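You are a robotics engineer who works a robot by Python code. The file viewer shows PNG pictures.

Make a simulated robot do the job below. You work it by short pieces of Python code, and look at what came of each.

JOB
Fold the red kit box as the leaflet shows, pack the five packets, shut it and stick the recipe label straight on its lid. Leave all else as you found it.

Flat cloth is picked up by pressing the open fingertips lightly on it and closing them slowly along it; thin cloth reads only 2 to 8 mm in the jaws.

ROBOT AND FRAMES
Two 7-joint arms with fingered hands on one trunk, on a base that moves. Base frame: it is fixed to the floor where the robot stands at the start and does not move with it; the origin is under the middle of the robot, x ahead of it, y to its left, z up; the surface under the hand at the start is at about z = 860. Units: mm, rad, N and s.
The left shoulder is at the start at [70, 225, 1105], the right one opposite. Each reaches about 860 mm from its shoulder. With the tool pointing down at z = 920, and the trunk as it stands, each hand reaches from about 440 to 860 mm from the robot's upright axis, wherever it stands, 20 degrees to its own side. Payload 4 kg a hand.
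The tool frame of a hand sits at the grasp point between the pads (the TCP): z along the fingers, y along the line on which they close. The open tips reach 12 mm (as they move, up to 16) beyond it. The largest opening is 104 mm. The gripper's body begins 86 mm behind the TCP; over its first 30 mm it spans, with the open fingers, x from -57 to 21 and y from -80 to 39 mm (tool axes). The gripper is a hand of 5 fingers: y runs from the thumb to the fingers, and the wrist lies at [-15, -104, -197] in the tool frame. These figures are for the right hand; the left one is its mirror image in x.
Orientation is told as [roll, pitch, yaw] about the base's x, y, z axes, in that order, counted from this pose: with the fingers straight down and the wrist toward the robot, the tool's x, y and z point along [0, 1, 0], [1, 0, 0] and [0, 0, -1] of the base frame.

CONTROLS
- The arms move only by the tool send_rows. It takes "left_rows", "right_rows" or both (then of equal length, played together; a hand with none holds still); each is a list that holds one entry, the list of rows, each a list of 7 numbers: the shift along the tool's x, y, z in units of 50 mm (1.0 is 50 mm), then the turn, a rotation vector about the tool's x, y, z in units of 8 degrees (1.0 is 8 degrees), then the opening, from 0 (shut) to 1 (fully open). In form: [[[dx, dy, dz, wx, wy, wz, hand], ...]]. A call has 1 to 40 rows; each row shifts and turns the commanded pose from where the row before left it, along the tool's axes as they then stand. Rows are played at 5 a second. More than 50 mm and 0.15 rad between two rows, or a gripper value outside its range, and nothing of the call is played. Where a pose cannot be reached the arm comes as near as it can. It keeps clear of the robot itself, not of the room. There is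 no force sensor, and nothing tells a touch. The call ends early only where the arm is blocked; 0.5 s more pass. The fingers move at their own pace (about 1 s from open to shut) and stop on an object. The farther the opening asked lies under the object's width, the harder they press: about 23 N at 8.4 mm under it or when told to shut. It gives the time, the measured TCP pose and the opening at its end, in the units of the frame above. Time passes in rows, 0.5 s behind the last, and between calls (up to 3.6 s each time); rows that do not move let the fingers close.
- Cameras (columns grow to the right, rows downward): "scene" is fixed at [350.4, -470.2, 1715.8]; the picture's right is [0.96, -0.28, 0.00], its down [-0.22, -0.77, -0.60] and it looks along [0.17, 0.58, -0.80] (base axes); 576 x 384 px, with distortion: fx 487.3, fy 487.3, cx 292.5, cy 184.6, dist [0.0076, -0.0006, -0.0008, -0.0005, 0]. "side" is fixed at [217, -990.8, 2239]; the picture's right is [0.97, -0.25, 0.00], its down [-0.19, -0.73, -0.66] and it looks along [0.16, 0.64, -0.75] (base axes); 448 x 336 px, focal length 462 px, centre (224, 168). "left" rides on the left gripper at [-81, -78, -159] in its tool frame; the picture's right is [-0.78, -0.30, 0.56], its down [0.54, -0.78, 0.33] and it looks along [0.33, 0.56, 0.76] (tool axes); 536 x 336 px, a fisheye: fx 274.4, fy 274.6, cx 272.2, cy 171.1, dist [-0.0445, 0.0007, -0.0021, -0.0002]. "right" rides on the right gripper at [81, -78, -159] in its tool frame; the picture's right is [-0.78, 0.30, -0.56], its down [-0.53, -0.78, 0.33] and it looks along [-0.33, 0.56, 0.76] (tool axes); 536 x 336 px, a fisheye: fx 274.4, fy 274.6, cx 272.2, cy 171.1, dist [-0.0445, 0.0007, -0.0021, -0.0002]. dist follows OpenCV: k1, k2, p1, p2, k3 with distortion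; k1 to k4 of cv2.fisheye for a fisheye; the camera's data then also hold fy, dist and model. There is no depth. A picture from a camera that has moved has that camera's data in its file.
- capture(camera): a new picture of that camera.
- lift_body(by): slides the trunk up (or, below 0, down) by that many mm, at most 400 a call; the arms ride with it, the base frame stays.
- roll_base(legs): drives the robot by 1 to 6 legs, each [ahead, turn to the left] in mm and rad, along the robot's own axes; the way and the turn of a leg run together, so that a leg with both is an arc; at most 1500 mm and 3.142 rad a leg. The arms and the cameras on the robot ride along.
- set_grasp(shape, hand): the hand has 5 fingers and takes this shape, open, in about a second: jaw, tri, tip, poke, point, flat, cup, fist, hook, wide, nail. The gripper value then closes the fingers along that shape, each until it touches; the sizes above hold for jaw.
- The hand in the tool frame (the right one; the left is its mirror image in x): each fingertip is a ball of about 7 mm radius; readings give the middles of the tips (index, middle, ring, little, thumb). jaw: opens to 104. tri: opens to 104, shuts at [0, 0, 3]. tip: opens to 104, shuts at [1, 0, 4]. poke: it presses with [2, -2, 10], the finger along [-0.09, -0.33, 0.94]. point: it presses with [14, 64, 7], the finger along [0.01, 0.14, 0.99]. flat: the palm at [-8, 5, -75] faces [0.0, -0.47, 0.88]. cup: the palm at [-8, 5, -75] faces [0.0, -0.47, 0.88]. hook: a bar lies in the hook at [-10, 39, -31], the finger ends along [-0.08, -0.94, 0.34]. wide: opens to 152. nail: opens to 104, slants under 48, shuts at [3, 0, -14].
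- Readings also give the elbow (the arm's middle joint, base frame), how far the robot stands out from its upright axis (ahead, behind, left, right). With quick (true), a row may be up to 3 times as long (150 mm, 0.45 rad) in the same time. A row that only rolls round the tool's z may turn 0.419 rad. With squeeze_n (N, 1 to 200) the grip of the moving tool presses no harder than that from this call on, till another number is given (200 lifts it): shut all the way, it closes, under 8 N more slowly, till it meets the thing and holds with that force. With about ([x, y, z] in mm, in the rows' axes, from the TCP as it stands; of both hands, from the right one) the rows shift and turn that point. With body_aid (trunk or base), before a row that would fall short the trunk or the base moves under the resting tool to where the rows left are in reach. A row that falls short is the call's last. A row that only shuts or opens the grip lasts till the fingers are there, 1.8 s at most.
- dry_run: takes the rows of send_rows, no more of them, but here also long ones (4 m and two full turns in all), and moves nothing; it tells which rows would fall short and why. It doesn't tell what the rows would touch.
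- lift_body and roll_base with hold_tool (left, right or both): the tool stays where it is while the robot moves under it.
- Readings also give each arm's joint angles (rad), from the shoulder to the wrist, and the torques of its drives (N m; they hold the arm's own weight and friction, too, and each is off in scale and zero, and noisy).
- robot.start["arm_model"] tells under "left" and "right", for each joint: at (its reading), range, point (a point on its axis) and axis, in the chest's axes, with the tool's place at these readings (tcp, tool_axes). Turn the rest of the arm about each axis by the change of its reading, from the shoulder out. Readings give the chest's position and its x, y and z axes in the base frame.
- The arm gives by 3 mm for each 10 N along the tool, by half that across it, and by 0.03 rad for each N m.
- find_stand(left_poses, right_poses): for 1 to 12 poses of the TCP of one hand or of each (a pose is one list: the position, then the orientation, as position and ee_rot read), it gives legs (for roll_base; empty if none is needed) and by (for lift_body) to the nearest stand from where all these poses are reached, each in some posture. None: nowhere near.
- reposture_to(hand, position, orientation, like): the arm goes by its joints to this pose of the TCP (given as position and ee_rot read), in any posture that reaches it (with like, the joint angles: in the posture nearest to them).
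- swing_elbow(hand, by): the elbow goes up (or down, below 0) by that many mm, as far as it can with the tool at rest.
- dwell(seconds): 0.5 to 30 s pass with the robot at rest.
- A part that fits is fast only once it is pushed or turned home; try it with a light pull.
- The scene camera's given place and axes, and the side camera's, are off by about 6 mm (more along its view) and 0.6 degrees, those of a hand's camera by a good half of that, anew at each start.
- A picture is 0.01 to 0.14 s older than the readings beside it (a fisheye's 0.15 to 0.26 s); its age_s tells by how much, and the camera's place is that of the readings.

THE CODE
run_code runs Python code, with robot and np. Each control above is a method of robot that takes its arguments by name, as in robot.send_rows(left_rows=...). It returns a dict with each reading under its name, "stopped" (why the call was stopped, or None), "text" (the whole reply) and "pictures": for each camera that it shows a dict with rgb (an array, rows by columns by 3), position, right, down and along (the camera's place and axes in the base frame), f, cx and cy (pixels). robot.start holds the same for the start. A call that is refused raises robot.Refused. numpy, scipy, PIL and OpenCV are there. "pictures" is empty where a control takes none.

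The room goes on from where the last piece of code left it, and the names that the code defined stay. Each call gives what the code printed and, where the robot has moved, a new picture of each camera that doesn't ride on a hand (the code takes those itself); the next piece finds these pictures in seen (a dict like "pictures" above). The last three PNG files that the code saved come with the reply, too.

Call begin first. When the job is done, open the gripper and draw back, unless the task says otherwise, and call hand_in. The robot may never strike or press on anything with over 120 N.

Request:
begin()

```text
The code runs in /workdir/runs/start0.
t: 0.0
left_position: [462.9, 344.6, 1120.2]
left_ee_rot: [0.0, -0.001, 0.002]
left_gripper_width: 103.8
left_shape: jaw
left_fingertips: [[-6.7, 58.7, 2.6], [10.9, 58.6, 3.4], [28.4, 60.2, -0.2], [43.1, 57.0, -19.6], [0.0, -58.8, 2.6]]
left_joint angles: [1.26, 1.044, -0.372, 1.991, 1.279, -2.009, 0.613]
left_joint torques: [11.01, 3.5, 4.34, 0.27, -0.37, 0.58, -0.03]
left_elbow: [242.9, 506.2, 1072.8]
right_position: [556.6, -36.1, 1062.2]
right_ee_rot: [0.0, 0.0, 0.0]
right_gripper_width: 103.5
right_shape: jaw
right_fingertips: [[5.7, 58.8, 2.6], [-10.6, 58.3, 4.6], [-28.2, 58.6, 0.0], [-42.0, 56.2, -19.3], [0.1, -58.1, 1.9]]
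right_joint angles: [1.663, 0.377, -1.201, 1.721, -2.065, 1.772, -1.944]
right_joint torques: [14.94, 0.04, 6.4, 0.07, -0.34, -0.28, 0.02]
right_elbow: [381.2, -329.5, 1141.2]
trunk travel left (down, up): [-600.0, 340.0]
robot x, y, heading: [2.5, 0.3, -0.002]
stands out: [633.0, 270.0, 587.0, 399.0]
chest position: [0.8, 0.2, 1104.1]
chest axes: [[1.0, 0.0, -0.0002], [0.0, 1.0, -0.0001], [0.0002, 0.0001, 1.0]]
at 0 s; pictures: scene, side
```

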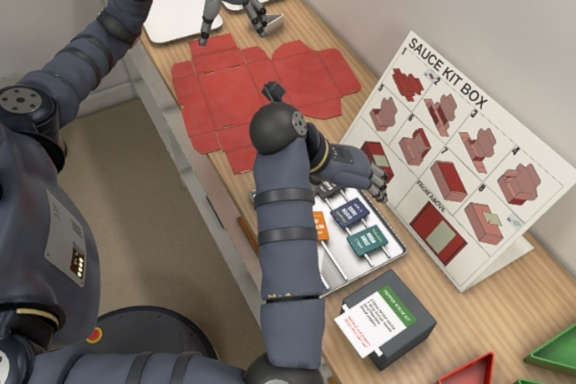

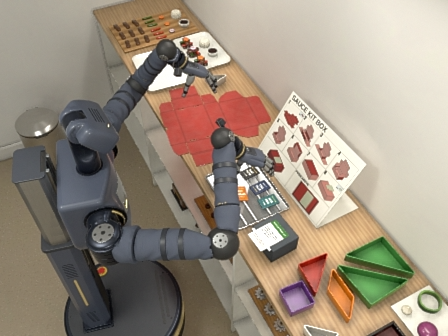

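```python
from PIL import Image
import cv2, json
print(robot.start.keys())
print(robot.start['arm_model'])
def save(name, rgb, s=1):
    im=Image.fromarray(np.asarray(rgb).astype(np.uint8))
    if s!=1: im=im.resize((int(im.width*s),int(im.height*s)),Image.LANCZOS)
    im.save(name)
for c in ['left','right']:
    r=robot.capture(camera=c)
    p=r['pictures'][c]
    print({k:v for k,v in p.items() if k!='rgb'})
    save(c+'.png',p['rgb'],2)
p=robot.start['pictures']['scene']
print({k:v for k,v in p.items() if k!='rgb'})
save('scene.png',p['rgb'],3)
```

```text
dict_keys(['stopped', 'text', 't', 'left_position', 'left_ee_rot', 'left_gripper_width', 'left_shape', 'left_fingertips', 'left_joint angles', 'left_joint torques', 'left_elbow', 'right_position', 'right_ee_rot', 'right_gripper_width', 'right_shape', 'right_fingertips', 'right_joint angles', 'right_joint torques', 'right_elbow', 'trunk travel left (down, up)', 'robot x, y, heading', 'stands out', 'chest position', 'chest axes', 'pictures', 'arm_model'])
{'left': {'at': [1.26065, 1.04371, -0.37193, 1.99177, 1.27968, -2.00957, 0.61313], 'range': [[-1.15192, 2.96706], [-0.40143, 2.56563], [-2.56563, 2.56563], [0.03491, 2.51327], [-2.86234, 2.86234], [-2.00713, 2.00713], [-3.00197, 3.00197]], 'point': [[69.8, 154.9, 0.1], [69.8, 224.9, 0.1], [117.2, 310.4, -15.1], [239.5, 506.4, -34.7], [286.4, 469.1, 46.9], [357.4, 359.5, 212.4], [390.5, 359.5, 168.4]], 'axis': [[0.0, -1.0, -0.0001], [0.305, -0.0001, 0.9523], [-0.479, -0.8643, 0.1533], [0.656, -0.4685, -0.5917], [-0.3366, 0.5201, -0.785], [-0.4589, -0.8185, -0.3456], [-0.6014, -0.0002, 0.7989]], 'slides': [False, False, False, False, False, False, False], 'tcp': [461.7, 344.5, 15.1], 'tool_axes': [[-0.0011, 1.0, -0.0006], [1.0, 0.0011, -0.0005], [-0.0005, -0.0006, -1.0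]]}, 'right': {'at': [1.66243, 0.37751, -1.20079, 1.72159, -2.06455, 1.77099, -1.94499], 'range': [[-1.15192, 2.96706], [-0.40143, 2.56563], [-2.56563, 2.56563], [0.03491, 2.51327], [-2.86234, 2.86234], [-2.00713, 2.00713], [-3.00197, 3.00197]], 'point': [[69.8, -155.1, 0.1], [69.8, -225.1, 0.0], [161.4, -261.6, 8.5], [381.4, -329.5, 36.0], [417.2, -243.7, 76.0], [452.3, -51.4, 155.0], [485.4, -51.4, 111.0]], 'axis': [[0.0, -1.0, -0.0001], [0.0917, 0.0001, -0.9958], [0.9256, -0.3687, 0.0852], [-0.2183, -0.3363, 0.9161], [0.1665, 0.9121, 0.3745], [-0.7433, 0.3657, -0.5602], [0.6019, 0.0001, -0.7986]], 'slides': [False, False, False, False, False, False, False], 'tcp': [556.8, -36.4, -42.3], 'tool_axes': [[0.0001, 1.0, 0.0001], [1.0, -0.0001, 0.0001], [0.0001, 0.0001, -1.0]]}}
{'position': array([ 384.1,  264.2, 1278.2]), 'right': array([-0.2961, -0.7765, -0.5562]), 'down': array([-0.777 ,  0.5345, -0.3325]), 'along': array([ 0.5556,  0.3337, -0.7616]), 'f': 274.4, 'cx': 272.2, 'cy': 171.1, 'fy': 274.6, 'dist': array([-0.0445,  0.0007, -0.0021, -0.0002]), 'model': 'fisheye', 'age_s': 0.221}
{'position': array([ 478. ,   46.5, 1222. ]), 'right': array([ 0.2958, -0.776 ,  0.5571]), 'down': array([-0.7774, -0.5345, -0.3316]), 'along': array([ 0.5551, -0.3349, -0.7614]), 'f': 274.4, 'cx': 272.2, 'cy': 171.1, 'fy': 274.6, 'dist': array([-0.0445,  0.0007, -0.0021, -0.0002]), 'model': 'fisheye', 'age_s': 0.165}
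{'position': array([ 350.4, -470.2, 1715.8]), 'right': array([ 0.9609, -0.2767,  0.    ]), 'down': array([-0.2209, -0.7671, -0.6023]), 'along': array([ 0.1667,  0.5788, -0.7983]), 'f': 487.3, 'cx': 292.5, 'cy': 184.6, 'fy': 487.3, 'dist': array([ 0.0076, -0.0006, -0.0008, -0.0005,  0.    ]), 'model': 'radial', 'age_s': 0.018}
at 0 s; pictures: left.png, right.png, scene.png
```

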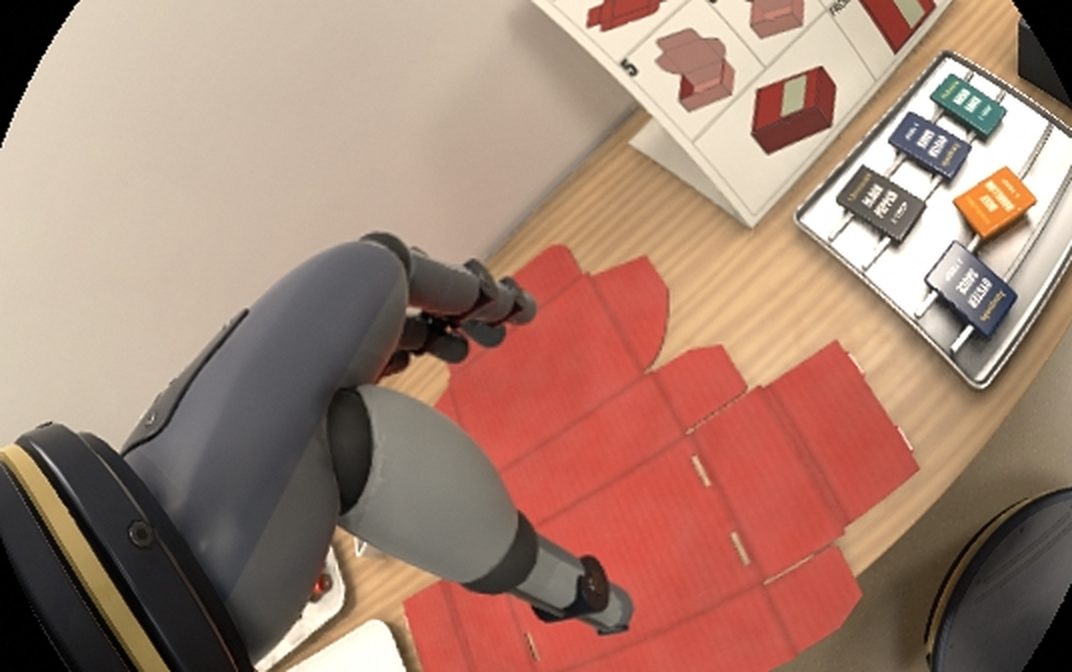

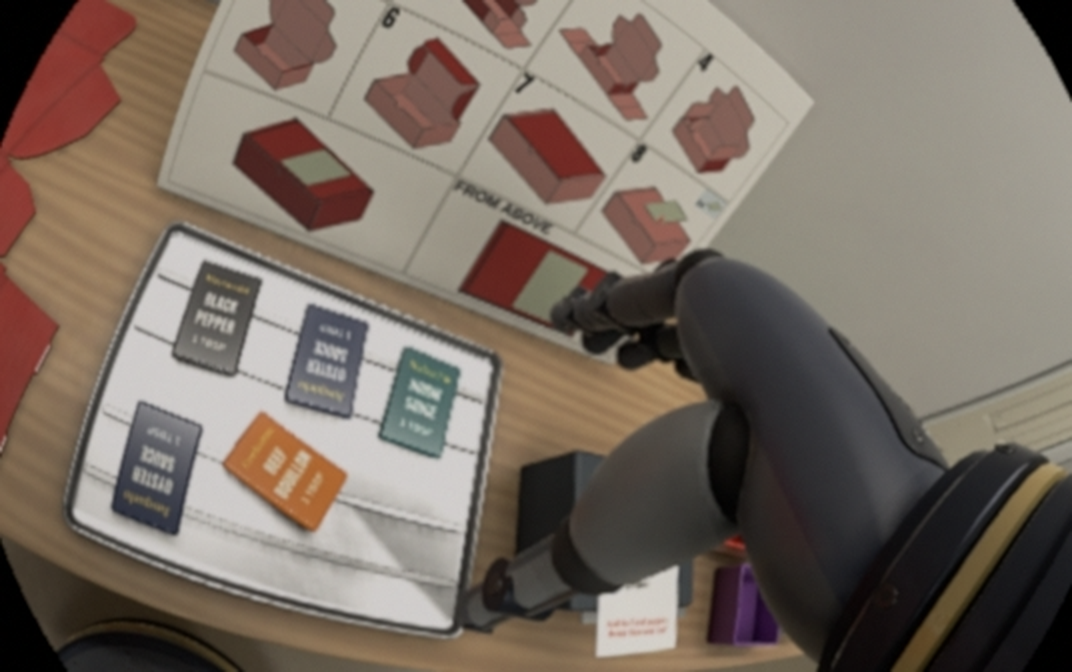

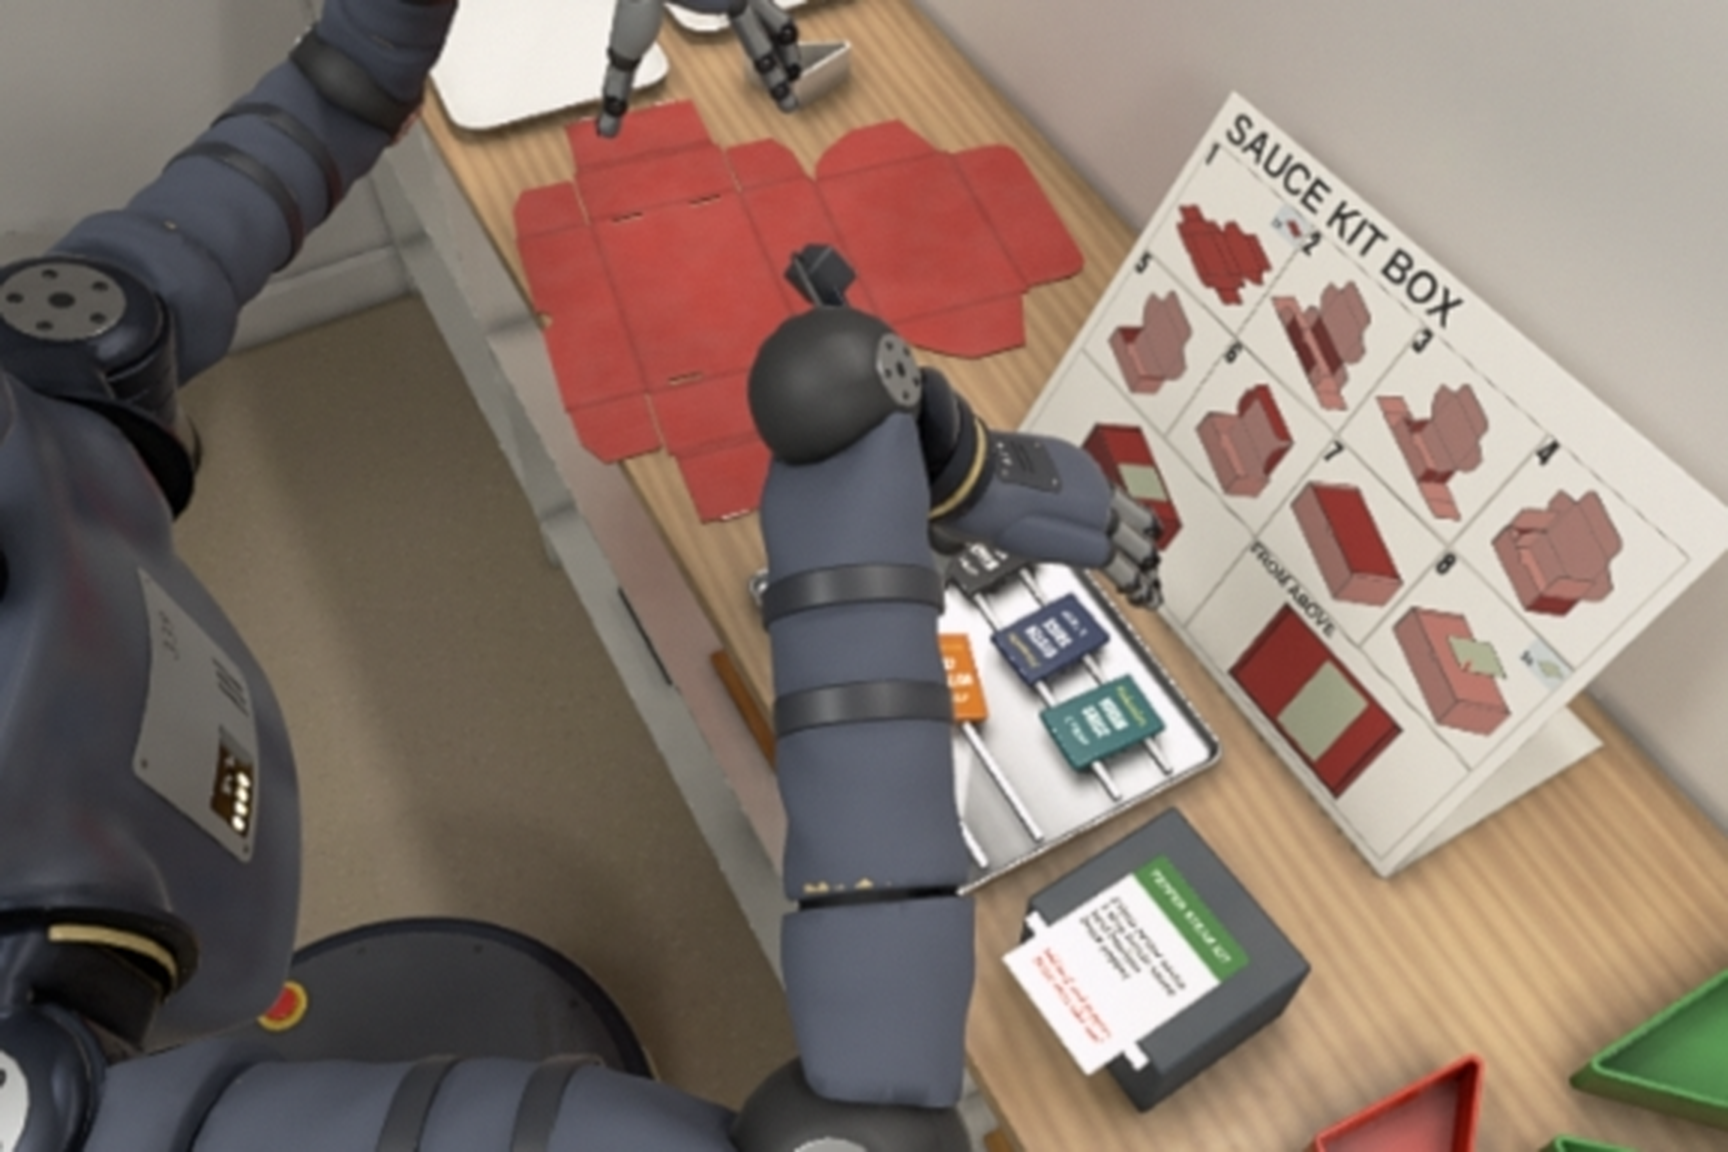

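```python
lib = r'''
import numpy as np, cv2
from PIL import Image, ImageDraw
from scipy.spatial.transform import Rotation as Rot, Slerp
np.set_printoptions(precision=3, suppress=True, linewidth=160)
R0=np.array([[0,1,0],[1,0,0],[0,0,-1.]]).T
def rpy2R(rpy): return Rot.from_euler('xyz',rpy).as_matrix()@R0
def R2rpy(R): return Rot.from_matrix(R@R0.T).as_euler('xyz')
def Rx(d): return Rot.from_euler('x',d,degrees=True).as_matrix()
def Ry(d): return Rot.from_euler('y',d,degrees=True).as_matrix()
def Rz(d): return Rot.from_euler('z',d,degrees=True).as_matrix()
def A(*a): return np.array(a,float)
def unit(v):
    v=np.asarray(v,float); return v/np.linalg.norm(v)
def save(name, rgb, s=1):
    im=Image.fromarray(np.asarray(rgb).astype(np.uint8))
    if s!=1: im=im.resize((int(im.width*s),int(im.height*s)),Image.LANCZOS)
    im.save(name)
def crop(name,p,box,s=4):
    rgb=p['rgb'] if isinstance(p,dict) else p
    x0,y0,x1,y1=box
    save(name,rgb[y0:y1,x0:x1],s)
def camR(p):
    M=np.array([p['right'],p['down'],p['along']],float).T
    u,s,vt=np.linalg.svd(M); return u@vt
def proj(p,P):
    P=np.atleast_2d(np.asarray(P,float))
    Q=(P-np.asarray(p['position']))@camR(p)
    fx=p['f']; fy=p.get('fy',fx); m=p.get('model',None)
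    if m=='fisheye':
        r=np.hypot(Q[:,0],Q[:,1])+1e-9; th=np.arctan2(r,Q[:,2]); k=p['dist']
        td=th*(1+k[0]*th**2+k[1]*th**4+k[2]*th**6+k[3]*th**8)
        x=Q[:,0]/r*td; y=Q[:,1]/r*td
    else:
        x=Q[:,0]/Q[:,2]; y=Q[:,1]/Q[:,2]
        if m=='radial':
            k1,k2,p1,p2,k3=p['dist']; r2=x*x+y*y; c=1+k1*r2+k2*r2*r2+k3*r2**3
            x,y=x*c+2*p1*x*y+p2*(r2+2*x*x), y*c+p1*(r2+2*y*y)+2*p2*x*y
    return np.stack([fx*x+p['cx'],fy*y+p['cy']],1)
def ray(p,u,v):
    fx=p['f']; fy=p.get('fy',fx); m=p.get('model',None)
    x=(u-p['cx'])/fx; y=(v-p['cy'])/fy
    if m=='fisheye':
        td=np.hypot(x,y)+1e-12; th=td; k=p['dist']
        for i in range(20): th=td/(1+k[0]*th**2+k[1]*th**4+k[2]*th**6+k[3]*th**8)
        d=np.array([x/td*np.sin(th),y/td*np.sin(th),np.cos(th)])
    else:
        if m=='radial':
            k1,k2,p1,p2,k3=p['dist']; x0,y0=x,y
            for i in range(10):
                r2=x*x+y*y; c=1+k1*r2+k2*r2*r2+k3*r2**3
                x,y=(x0-2*p1*x*y-p2*(r2+2*x*x))/c,(y0-p1*(r2+2*y*y)-2*p2*x*y)/c
        d=np.array([x,y,1.]); d/=np.linalg.norm(d)
    return np.asarray(p['position'],float), camR(p)@d
def onz(p,u,v,z=860):
    o,d=ray(p,u,v); return o+d*(z-o[2])/d[2]
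def onplane(p,u,v,P0,n):
    o,d=ray(p,u,v); return o+d*np.dot(np.asarray(P0)-o,n)/np.dot(d,n)
def tri(obs):
    M=np.zeros((3,3)); b=np.zeros(3); rs=[]
    for p,u,v in obs:
        o,d=ray(p,u,v); Pm=np.eye(3)-np.outer(d,d); M+=Pm; b+=Pm@o; rs.append((o,Pm))
    X=np.linalg.solve(M,b)
    return X,[round(float(np.linalg.norm(Pm@(X-o))),1) for o,Pm in rs]
def warp(p,O,U,V,w,h,s):
    # picture of plane: pixel (i,j) -> O+U*i/s+V*j/s
    ii,jj=np.meshgrid(np.arange(int(w*s))/s,np.arange(int(h*s))/s)
    P=np.asarray(O)[None]+ii.reshape(-1,1)*np.asarray(U)[None]+jj.reshape(-1,1)*np.asarray(V)[None]
    uv=proj(p,P).astype(np.float32).reshape(ii.shape+(2,))
    return cv2.remap(np.ascontiguousarray(p['rgb']),uv[...,0],uv[...,1],cv2.INTER_CUBIC)
def topview(name,p,x0,x1,y0,y1,z=860,s=2,grid=50,pts=None):
    # up = +x, right = -y
    im=warp(p,[x1,y1,z],[0,-1,0],[-1,0,0],y1-y0,x1-x0,s)
    I=Image.fromarray(im); D=ImageDraw.Draw(I,'RGBA')
    if grid:
        for x in range(int(np.ceil(x0/grid))*grid,int(x1)+1,grid):
            D.line([(0,(x1-x)*s),(I.width,(x1-x)*s)],fill=(0,255,255,70)); D.text((2,(x1-x)*s+1),str(x),fill=(0,0,255,255))
        for y in range(int(np.ceil(y0/grid))*grid,int(y1)+1,grid):
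            D.line([((y1-y)*s,0),((y1-y)*s,I.height)],fill=(0,255,255,70)); D.text(((y1-y)*s+2,2),str(y),fill=(0,0,255,255))
    if pts is not None:
        for q in pts:
            a,b=(y1-q[1])*s,(x1-q[0])*s; D.ellipse([a-2,b-2,a+2,b+2],outline=(0,255,0,255))
    if name: I.save(name)
    return np.asarray(I)
'''
open('lib0.py','w').write(lib)
exec(lib)
PL0=robot.capture(camera='left')['pictures']['left']
PR0=robot.capture(camera='right')['pictures']['right']
PS0=robot.start['pictures']['scene']; PD0=robot.start['pictures']['side']
topview('a.png',PS0,350,950,-400,700,s=1.4)
topview('b.png',PL0,350,950,-400,700,s=1.4)
topview('c.png',PD0,300,1000,-800,1200,s=0.8,grid=100)
```

```text
at 0 s; pictures: a.png, b.png, c.png
```

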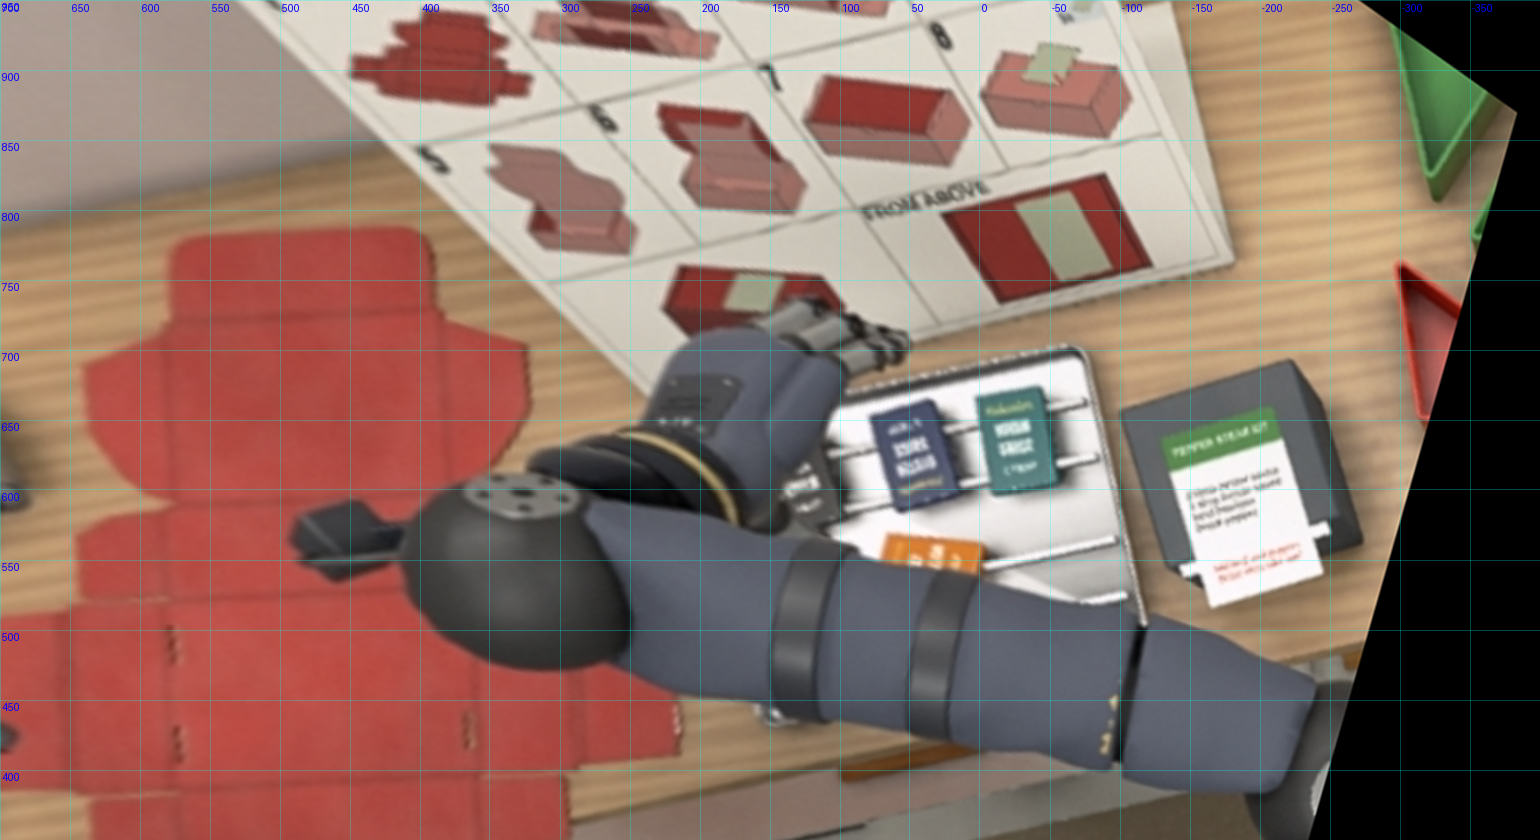

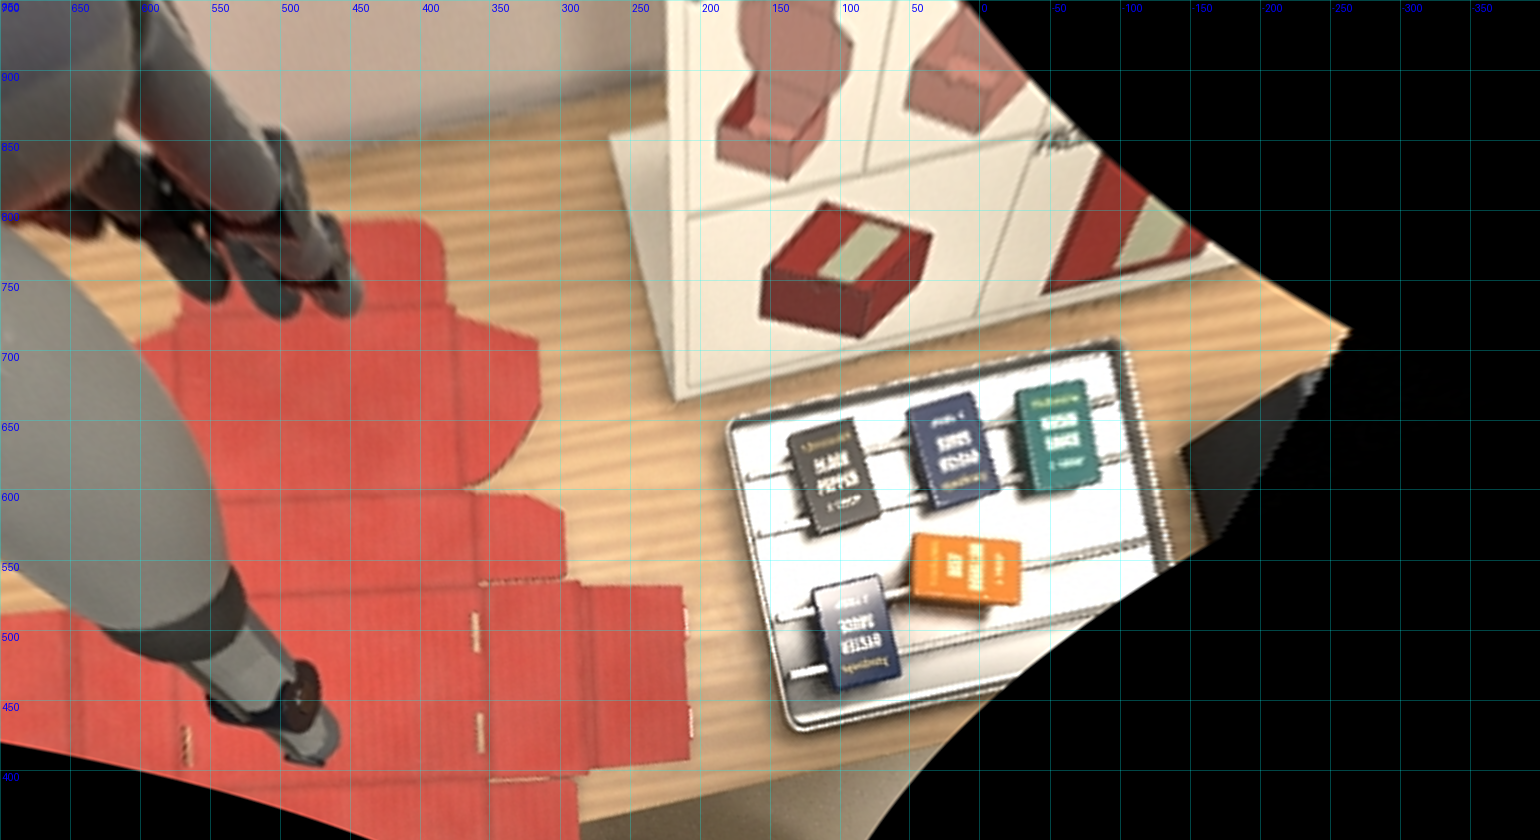

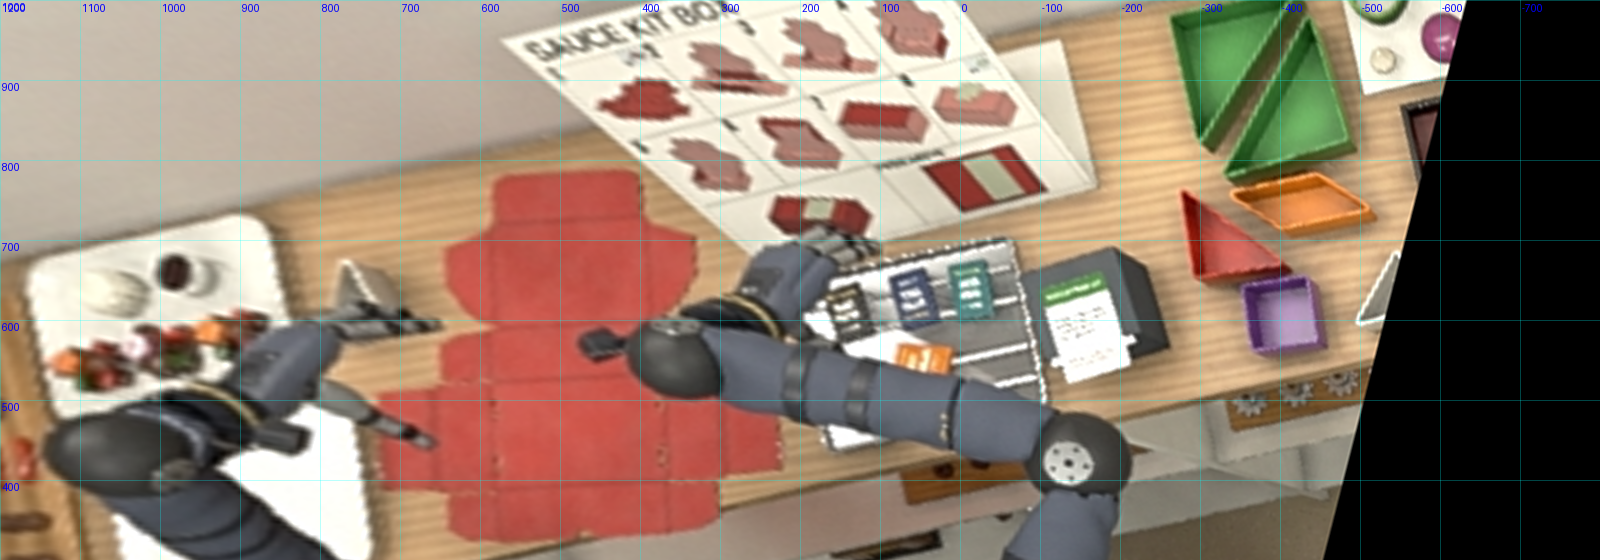

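```python
lib1 = r'''
S={'last':None,'cmd':{},'grip':{'left':1.0,'right':1.0}}
def upd(r):
    if r.get('left_position') is not None: S['last']=r
    return r
def meas(h):
    r=S['last']; return np.array(r[h+'_position'],float), rpy2R(r[h+'_ee_rot'])
def sync(h=None):
    for k in (['left','right'] if h is None else [h]): S['cmd'][k]=meas(k)
def cap(c):
    r=robot.capture(camera=c); upd(r); return r['pictures'][c]
def path_steps(p0,Ra,g0,wps,v=35,w=0.13):
    # wps: list of (p,R,g[,n]); returns list of poses
    out=[]
    for wp in wps:
        p1,R1,g1=wp[:3]
        p1=p0 if p1 is None else np.asarray(p1,float); R1=Ra if R1 is None else R1; g1=g0 if g1 is None else g1
        rv=Rot.from_matrix(Ra.T@R1).as_rotvec()
        n=max(1,int(np.ceil(np.linalg.norm(p1-p0)/v-1e-6)),int(np.ceil(np.linalg.norm(rv)/w-1e-6)))
        if len(wp)>3: n=max(wp[3],int(np.ceil(np.linalg.norm(p1-p0)/49)),int(np.ceil(np.linalg.norm(rv)/0.148)))
        for i in range(1,n+1):
            out.append((p0+(p1-p0)*i/n, Ra@Rot.from_rotvec(rv*i/n).as_matrix(), g0+(g1-g0)*i/n))
        p0,Ra,g0=p1,R1,g1
    return out
def to_rows(p0,Ra,steps):
    rows=[]
    for p,R,g in steps:
        d=Ra.T@(p-p0)/50; rv=Rot.from_matrix(Ra.T@R).as_rotvec()/np.radians(8)
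        rows.append([float(x) for x in (*d,*rv,min(1,max(0,g)))]); p0,Ra=p,R
    return rows
def plan(left=None,right=None,v=35,w=0.13):
    st={}
    for h,wps in (('left',left),('right',right)):
        if wps is not None:
            if isinstance(wps,tuple): wps=[wps]
            st[h]=path_steps(*S['cmd'][h],S['grip'][h],wps,v,w)
    n=max(len(s) for s in st.values())
    for h in st: st[h]+= [st[h][-1]]*(n-len(st[h]))
    return st,n
def dry(left=None,right=None,v=35,w=0.13):
    st,n=plan(left,right,v,w)
    if n>40:
        idx=np.unique(np.round(np.linspace(0,n-1,40)).astype(int))
        st={h:[st[h][i] for i in idx] for h in st}
    kw={h+'_rows':[to_rows(*S['cmd'][h],st[h])] for h in st}
    r=robot.dry_run(**kw); print('DRY:',r['text'][:700]); return r
def rep(h):
    p,R=meas(h); pc,Rc=S['cmd'][h]; r=S['last']
    print(h,'pos',p.round(1),'err',(p-pc).round(1),'rerr(deg)',np.degrees(Rot.from_matrix(R@Rc.T).as_rotvec()).round(1),'w',r[h+'_gripper_width'],'q',np.round(r[h+'_joint angles'],2),'el',np.round(r[h+'_elbow']))
def go(left=None,right=None,v=35,w=0.13,quiet=False,**kwargs):
    st,n=plan(left,right,v,w)
    for a in range(0,n,40):
        kw={h+'_rows':[to_rows(*S['cmd'][h],st[h][a:a+40])] for h in st}
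        r=upd(robot.send_rows(**kw,**kwargs))
        for h in st:
            e=st[h][a:a+40][-1]; S['cmd'][h]=(e[0],e[1]); S['grip'][h]=e[2]
        if r['stopped']:
            print('STOPPED:',r['stopped']); print(r['text'][:500])
            for h in st: rep(h); sync(h)
            return False
    if not quiet:
        for h in st: rep(h)
    return True
CAMP={'left':A(-81,-78,-159),'right':A(81,-78,-159)}
'''
open('lib1.py','w').write(lib1)
exec(lib1)
upd(robot.start); sync()
CAMR={}
for h in ['left','right']:
    p=cap(h); pt,Rt=meas(h)
    print(h,Rt.T@(p['position']-pt)); CAMR[h]=Rt.T@camR(p); print(CAMR[h].T)
    CAMP[h]=Rt.T@(p['position']-pt)
print(S['last'].keys())
TL=tri([(PS0,1233/3,93/3),(PD0,293,92)]);BR=tri([(PS0,1385/3,877/3),(PD0,318,229)]);
TR=tri([(PR0,813/2,101/2),(PD0,366,166)]); BL=tri([(PL0,752/2,226/2),(PR0,158/2,186/2)])
print(TL,BR,TR,BL)
```

```text
left [ -80.242  -78.803 -158.079]
[[-0.776 -0.298  0.556]
 [ 0.536 -0.776  0.332]
 [ 0.333  0.555  0.762]]
right [  82.6  -78.6 -159.8]
[[-0.776  0.296 -0.557]
 [-0.534 -0.777  0.332]
 [-0.335  0.555  0.761]]
dict_keys(['stopped', 'text', 't', 'left_position', 'left_ee_rot', 'left_gripper_width', 'left_shape', 'left_fingertips', 'left_joint angles', 'left_joint torques', 'left_elbow', 'right_position', 'right_ee_rot', 'right_gripper_width', 'right_shape', 'right_fingertips', 'right_joint angles', 'right_joint torques', 'right_elbow', 'trunk travel left (down, up)', 'robot x, y, heading', 'stands out', 'chest position', 'chest axes', 'pictures', 'arm_model'])
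(array([ 807.395,  264.242, 1123.67 ]), [1.4, 1.4]) (array([ 765.828, -182.944,  865.546]), [3.2, 3.2]) (array([ 906.956, -145.362, 1125.445]), [0.4, 0.4]) (array([649.238, 218.254, 880.505]), [1.3, 1.3])
at 0 s; pictures: none, as the robot has not moved
```

```python
LTL=A(807,264,1124); LTR=A(907,-145,1125); LBL=A(667,222,864); LBR=A(766,-184,864)
LU=unit(LTR-LTL); LV=unit(LBL-LTL); LV=unit(LV-LU*np.dot(LV,LU)); LN=np.cross(LV,LU); print(LU,LV,LN)
def campose(h,p,R): return p+R@CAMP[h], R@CAMR[h]
go(right=(A(470,-380,1130),rpy2R([0,0,0]),None))
R=rpy2R([0,-0.45,-0.2]); p=A(600,170,1130)
c,Rc=campose('left',p,R); print(c,Rc.T)
dry(left=(p,R,None))
```

```text
[ 0.238 -0.971  0.002] [-0.475 -0.118 -0.872] [-0.847 -0.206  0.49 ]
right pos [ 468.2 -382.1 1130.4] err [-1.8 -2.1  0.4] rerr(deg) [0.1 0.  0. ] w 103.5 q [ 1.68  1.3  -0.94  1.89 -1.66  1.71 -2.6 ] el [ 170. -544. 1126.]
[ 447.127  119.115 1238.065] [[-0.18  -0.755 -0.63 ]
 [-0.437  0.636 -0.636]
 [ 0.881  0.161 -0.445]]
DRY: every row is in reach
left fingertips at the last pose, as now bent (base frame): [[650.0, 153.0, 1152.0], [655.0, 170.0, 1151.0], [657.0, 187.0, 1155.0], [650.0, 203.0, 1171.0], [547.0, 180.0, 1102.0]]
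at 3 s; pictures: scene, side
```

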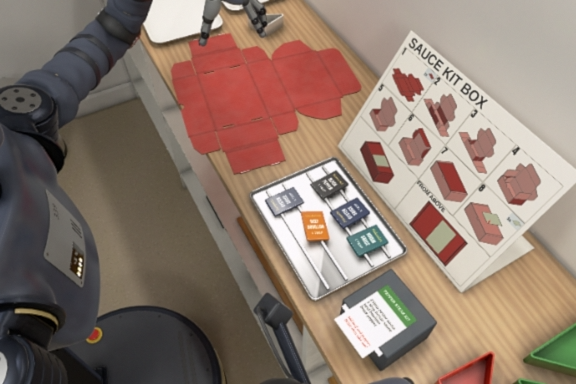

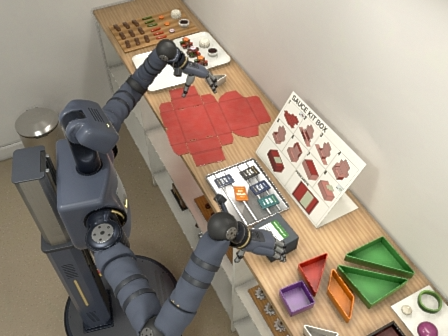

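```python
PS1=seen['scene']; PD1=seen['side']
R=rpy2R([0,-0.4,-0.25]); p=A(690,230,1075)
go(left=[(A(600,230,1130),R,None),(p,R,None)])
P=cap('left'); save('a.png',P['rgb'],2)
save('b.png',warp(P,LTL-10*LU-10*LV,LU,LV,440,320,3))
save('c.png',warp(PS1,LTL-10*LU-10*LV,LU,LV,440,320,3))
```

```text
left pos [ 687.8  228.7 1071.7] err [-2.2 -1.3 -3.3] rerr(deg) [-0.1  0.2 -0. ] w 103.8 q [ 1.23  0.72 -0.71  1.62  0.89 -1.23  0.38] el [ 317.  433. 1035.]
at 5 s; pictures: scene, side, a.png, b.png, c.png
```

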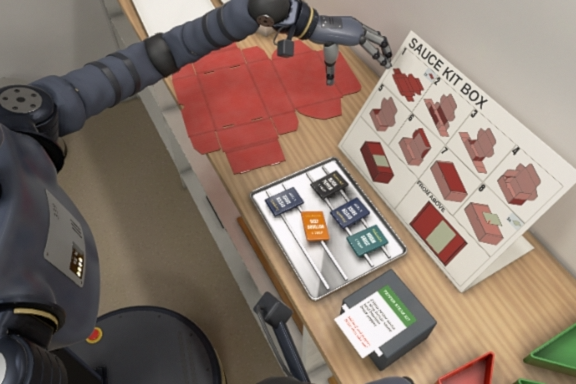

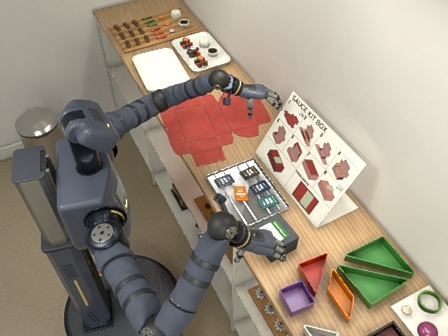

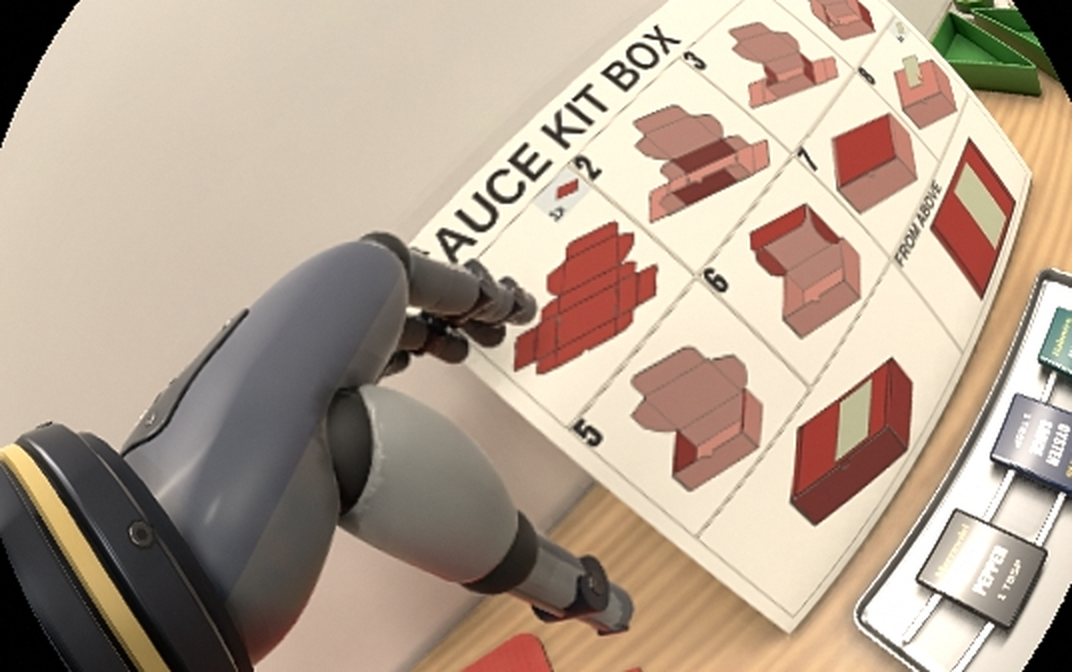

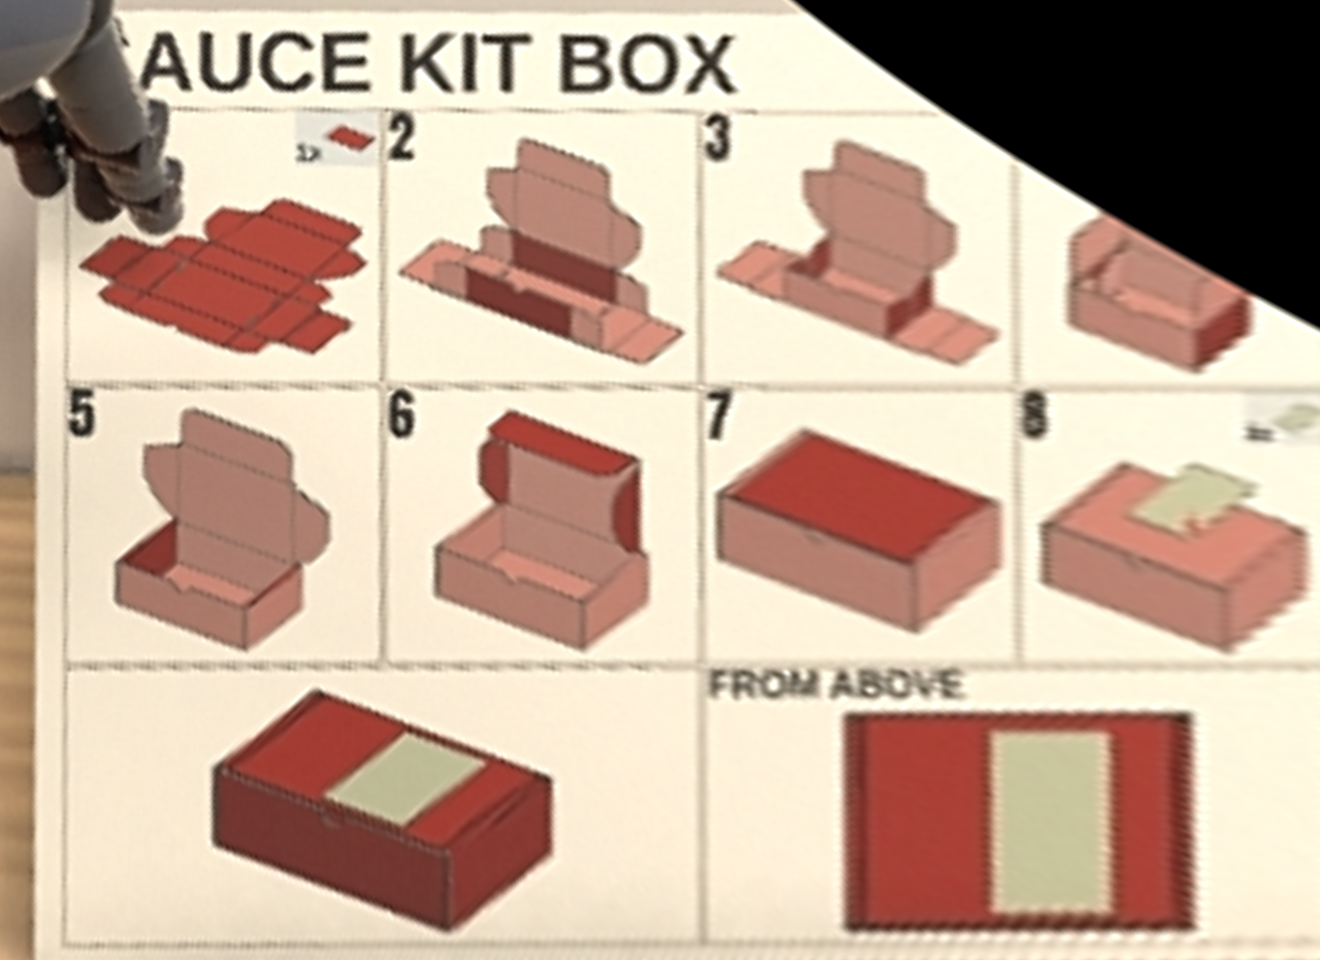

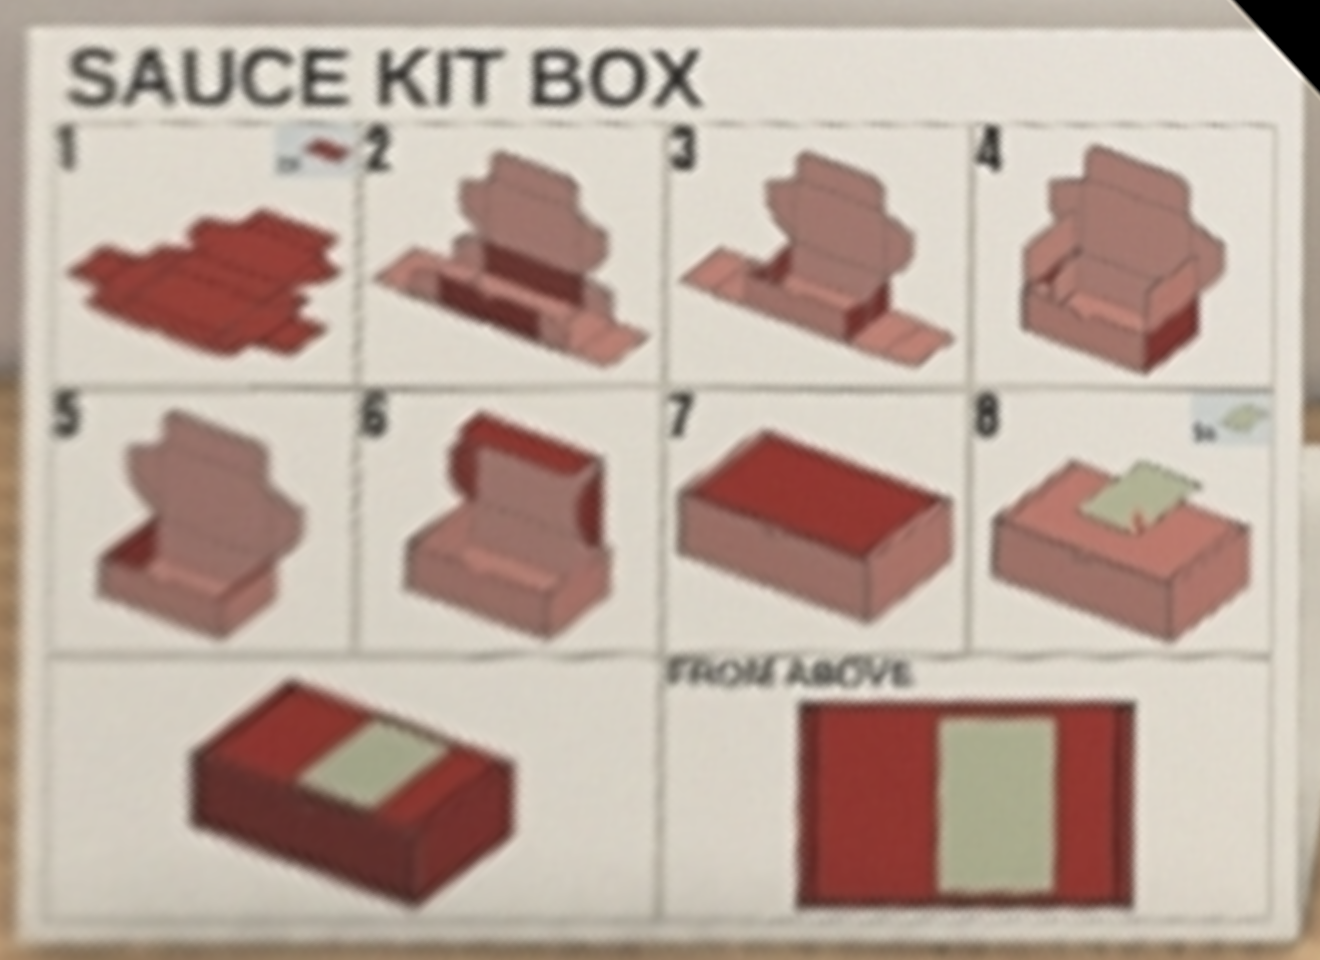

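```python
PLa=P
R=rpy2R([0,-0.35,-0.45]); p=A(700,40,1075)
dry(left=(p,R,None))
go(left=[(A(660,140,1085),R,None),(p,R,None)])
P=cap('left'); PLb=P; save('a.png',P['rgb'],2)
save('b.png',warp(P,LTL+100*LU-10*LV,LU,LV,330,320,3.5))
```

```text
DRY: every row is in reach
left fingertips at the last pose, as now bent (base frame): [[746.0, 10.0, 1091.0], [755.0, 25.0, 1090.0], [762.0, 41.0, 1095.0], [760.0, 58.0, 1111.0], [649.0, 64.0, 1052.0]]
left pos [ 700.    38.4 1072.5] err [ 0.  -1.6 -2.5] rerr(deg) [ 0.   0.2 -0. ] w 103.8 q [ 1.36  0.33 -0.84  1.42  0.82 -1.25  0.4 ] el [ 382.  317. 1049.]
at 7 s; pictures: scene, side, a.png, b.png
```

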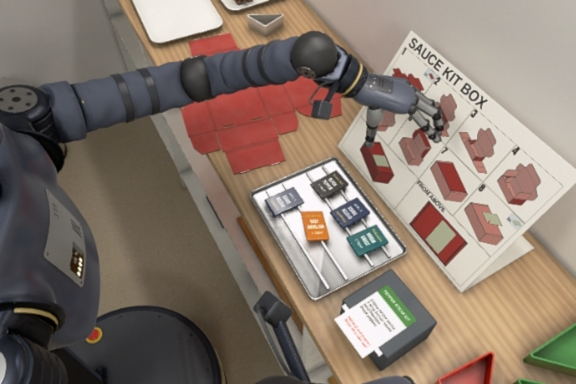

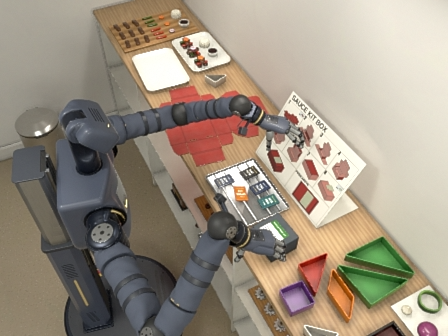

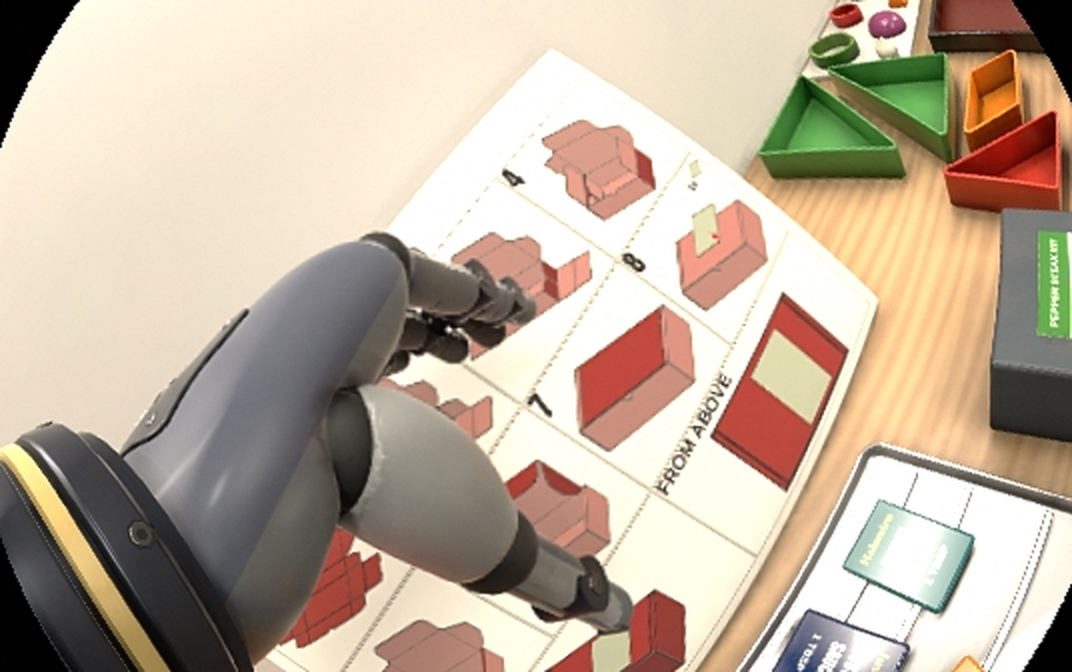

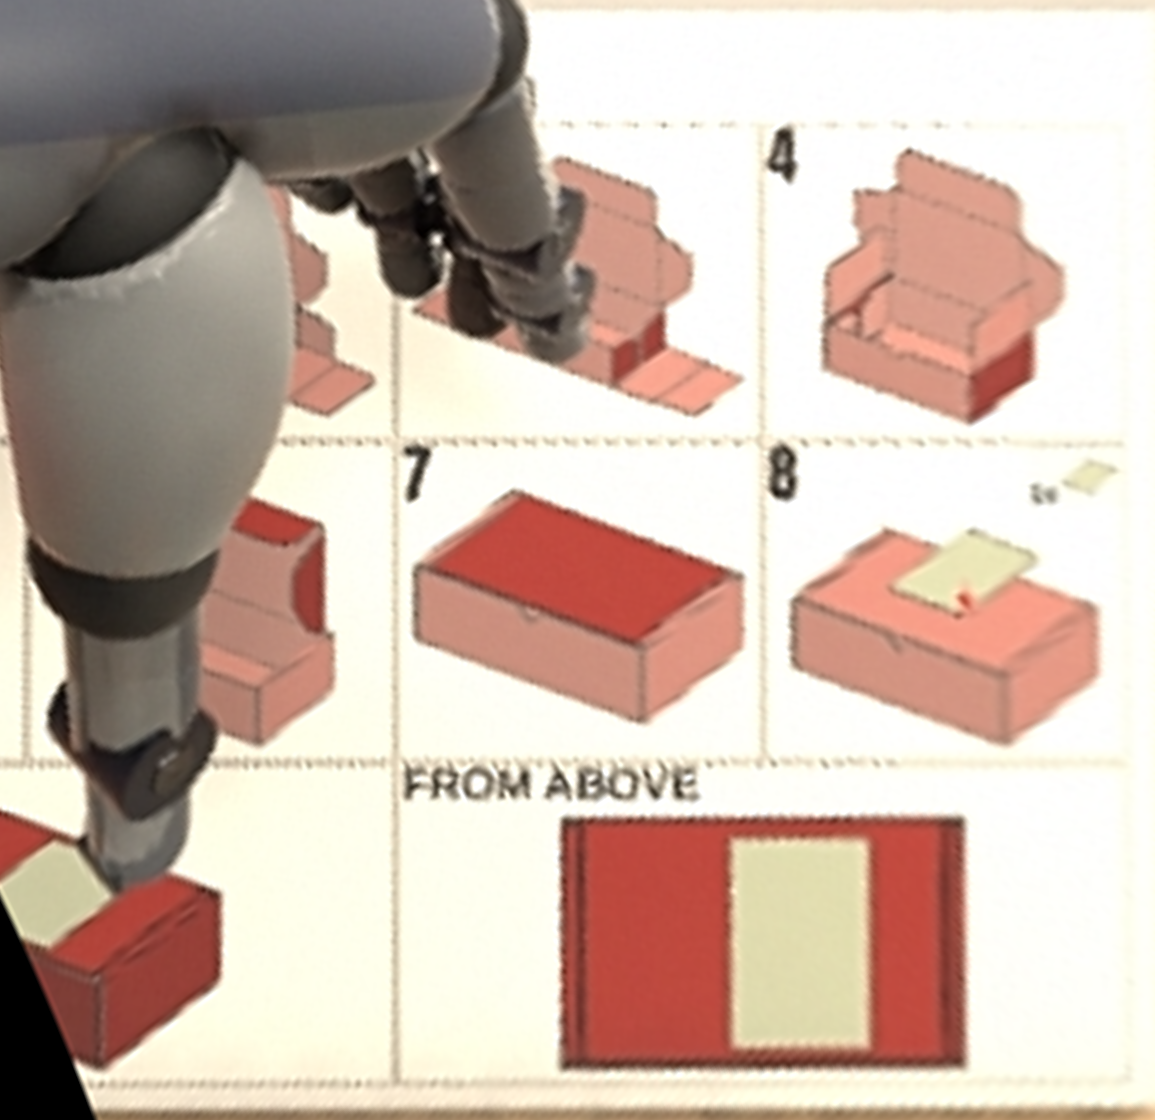

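```python
R=rpy2R([0,0,0]); 
go(left=[(A(620,200,1085),rpy2R([0,-0.2,-0.2]),None),(A(560,500,1080),rpy2R([0,0.25,-0.1]),None)])
P1=cap('left'); save('a.png',P1['rgb'],2)
topview('b.png',P1,300,850,150,780,z=862,s=2.2)
topview('c.png',PS1,300,850,150,780,z=862,s=2.2)
```

```text
left pos [ 558.5  502.5 1080.2] err [-1.5  2.5  0.2] rerr(deg) [-0.2  0.3 -0.2] w 103.8 q [ 1.49  0.97 -0.68  1.12  1.15 -1.88 -0.13] el [ 266.  491. 1109.]
at 11 s; pictures: scene, side, a.png, b.png, c.png
```

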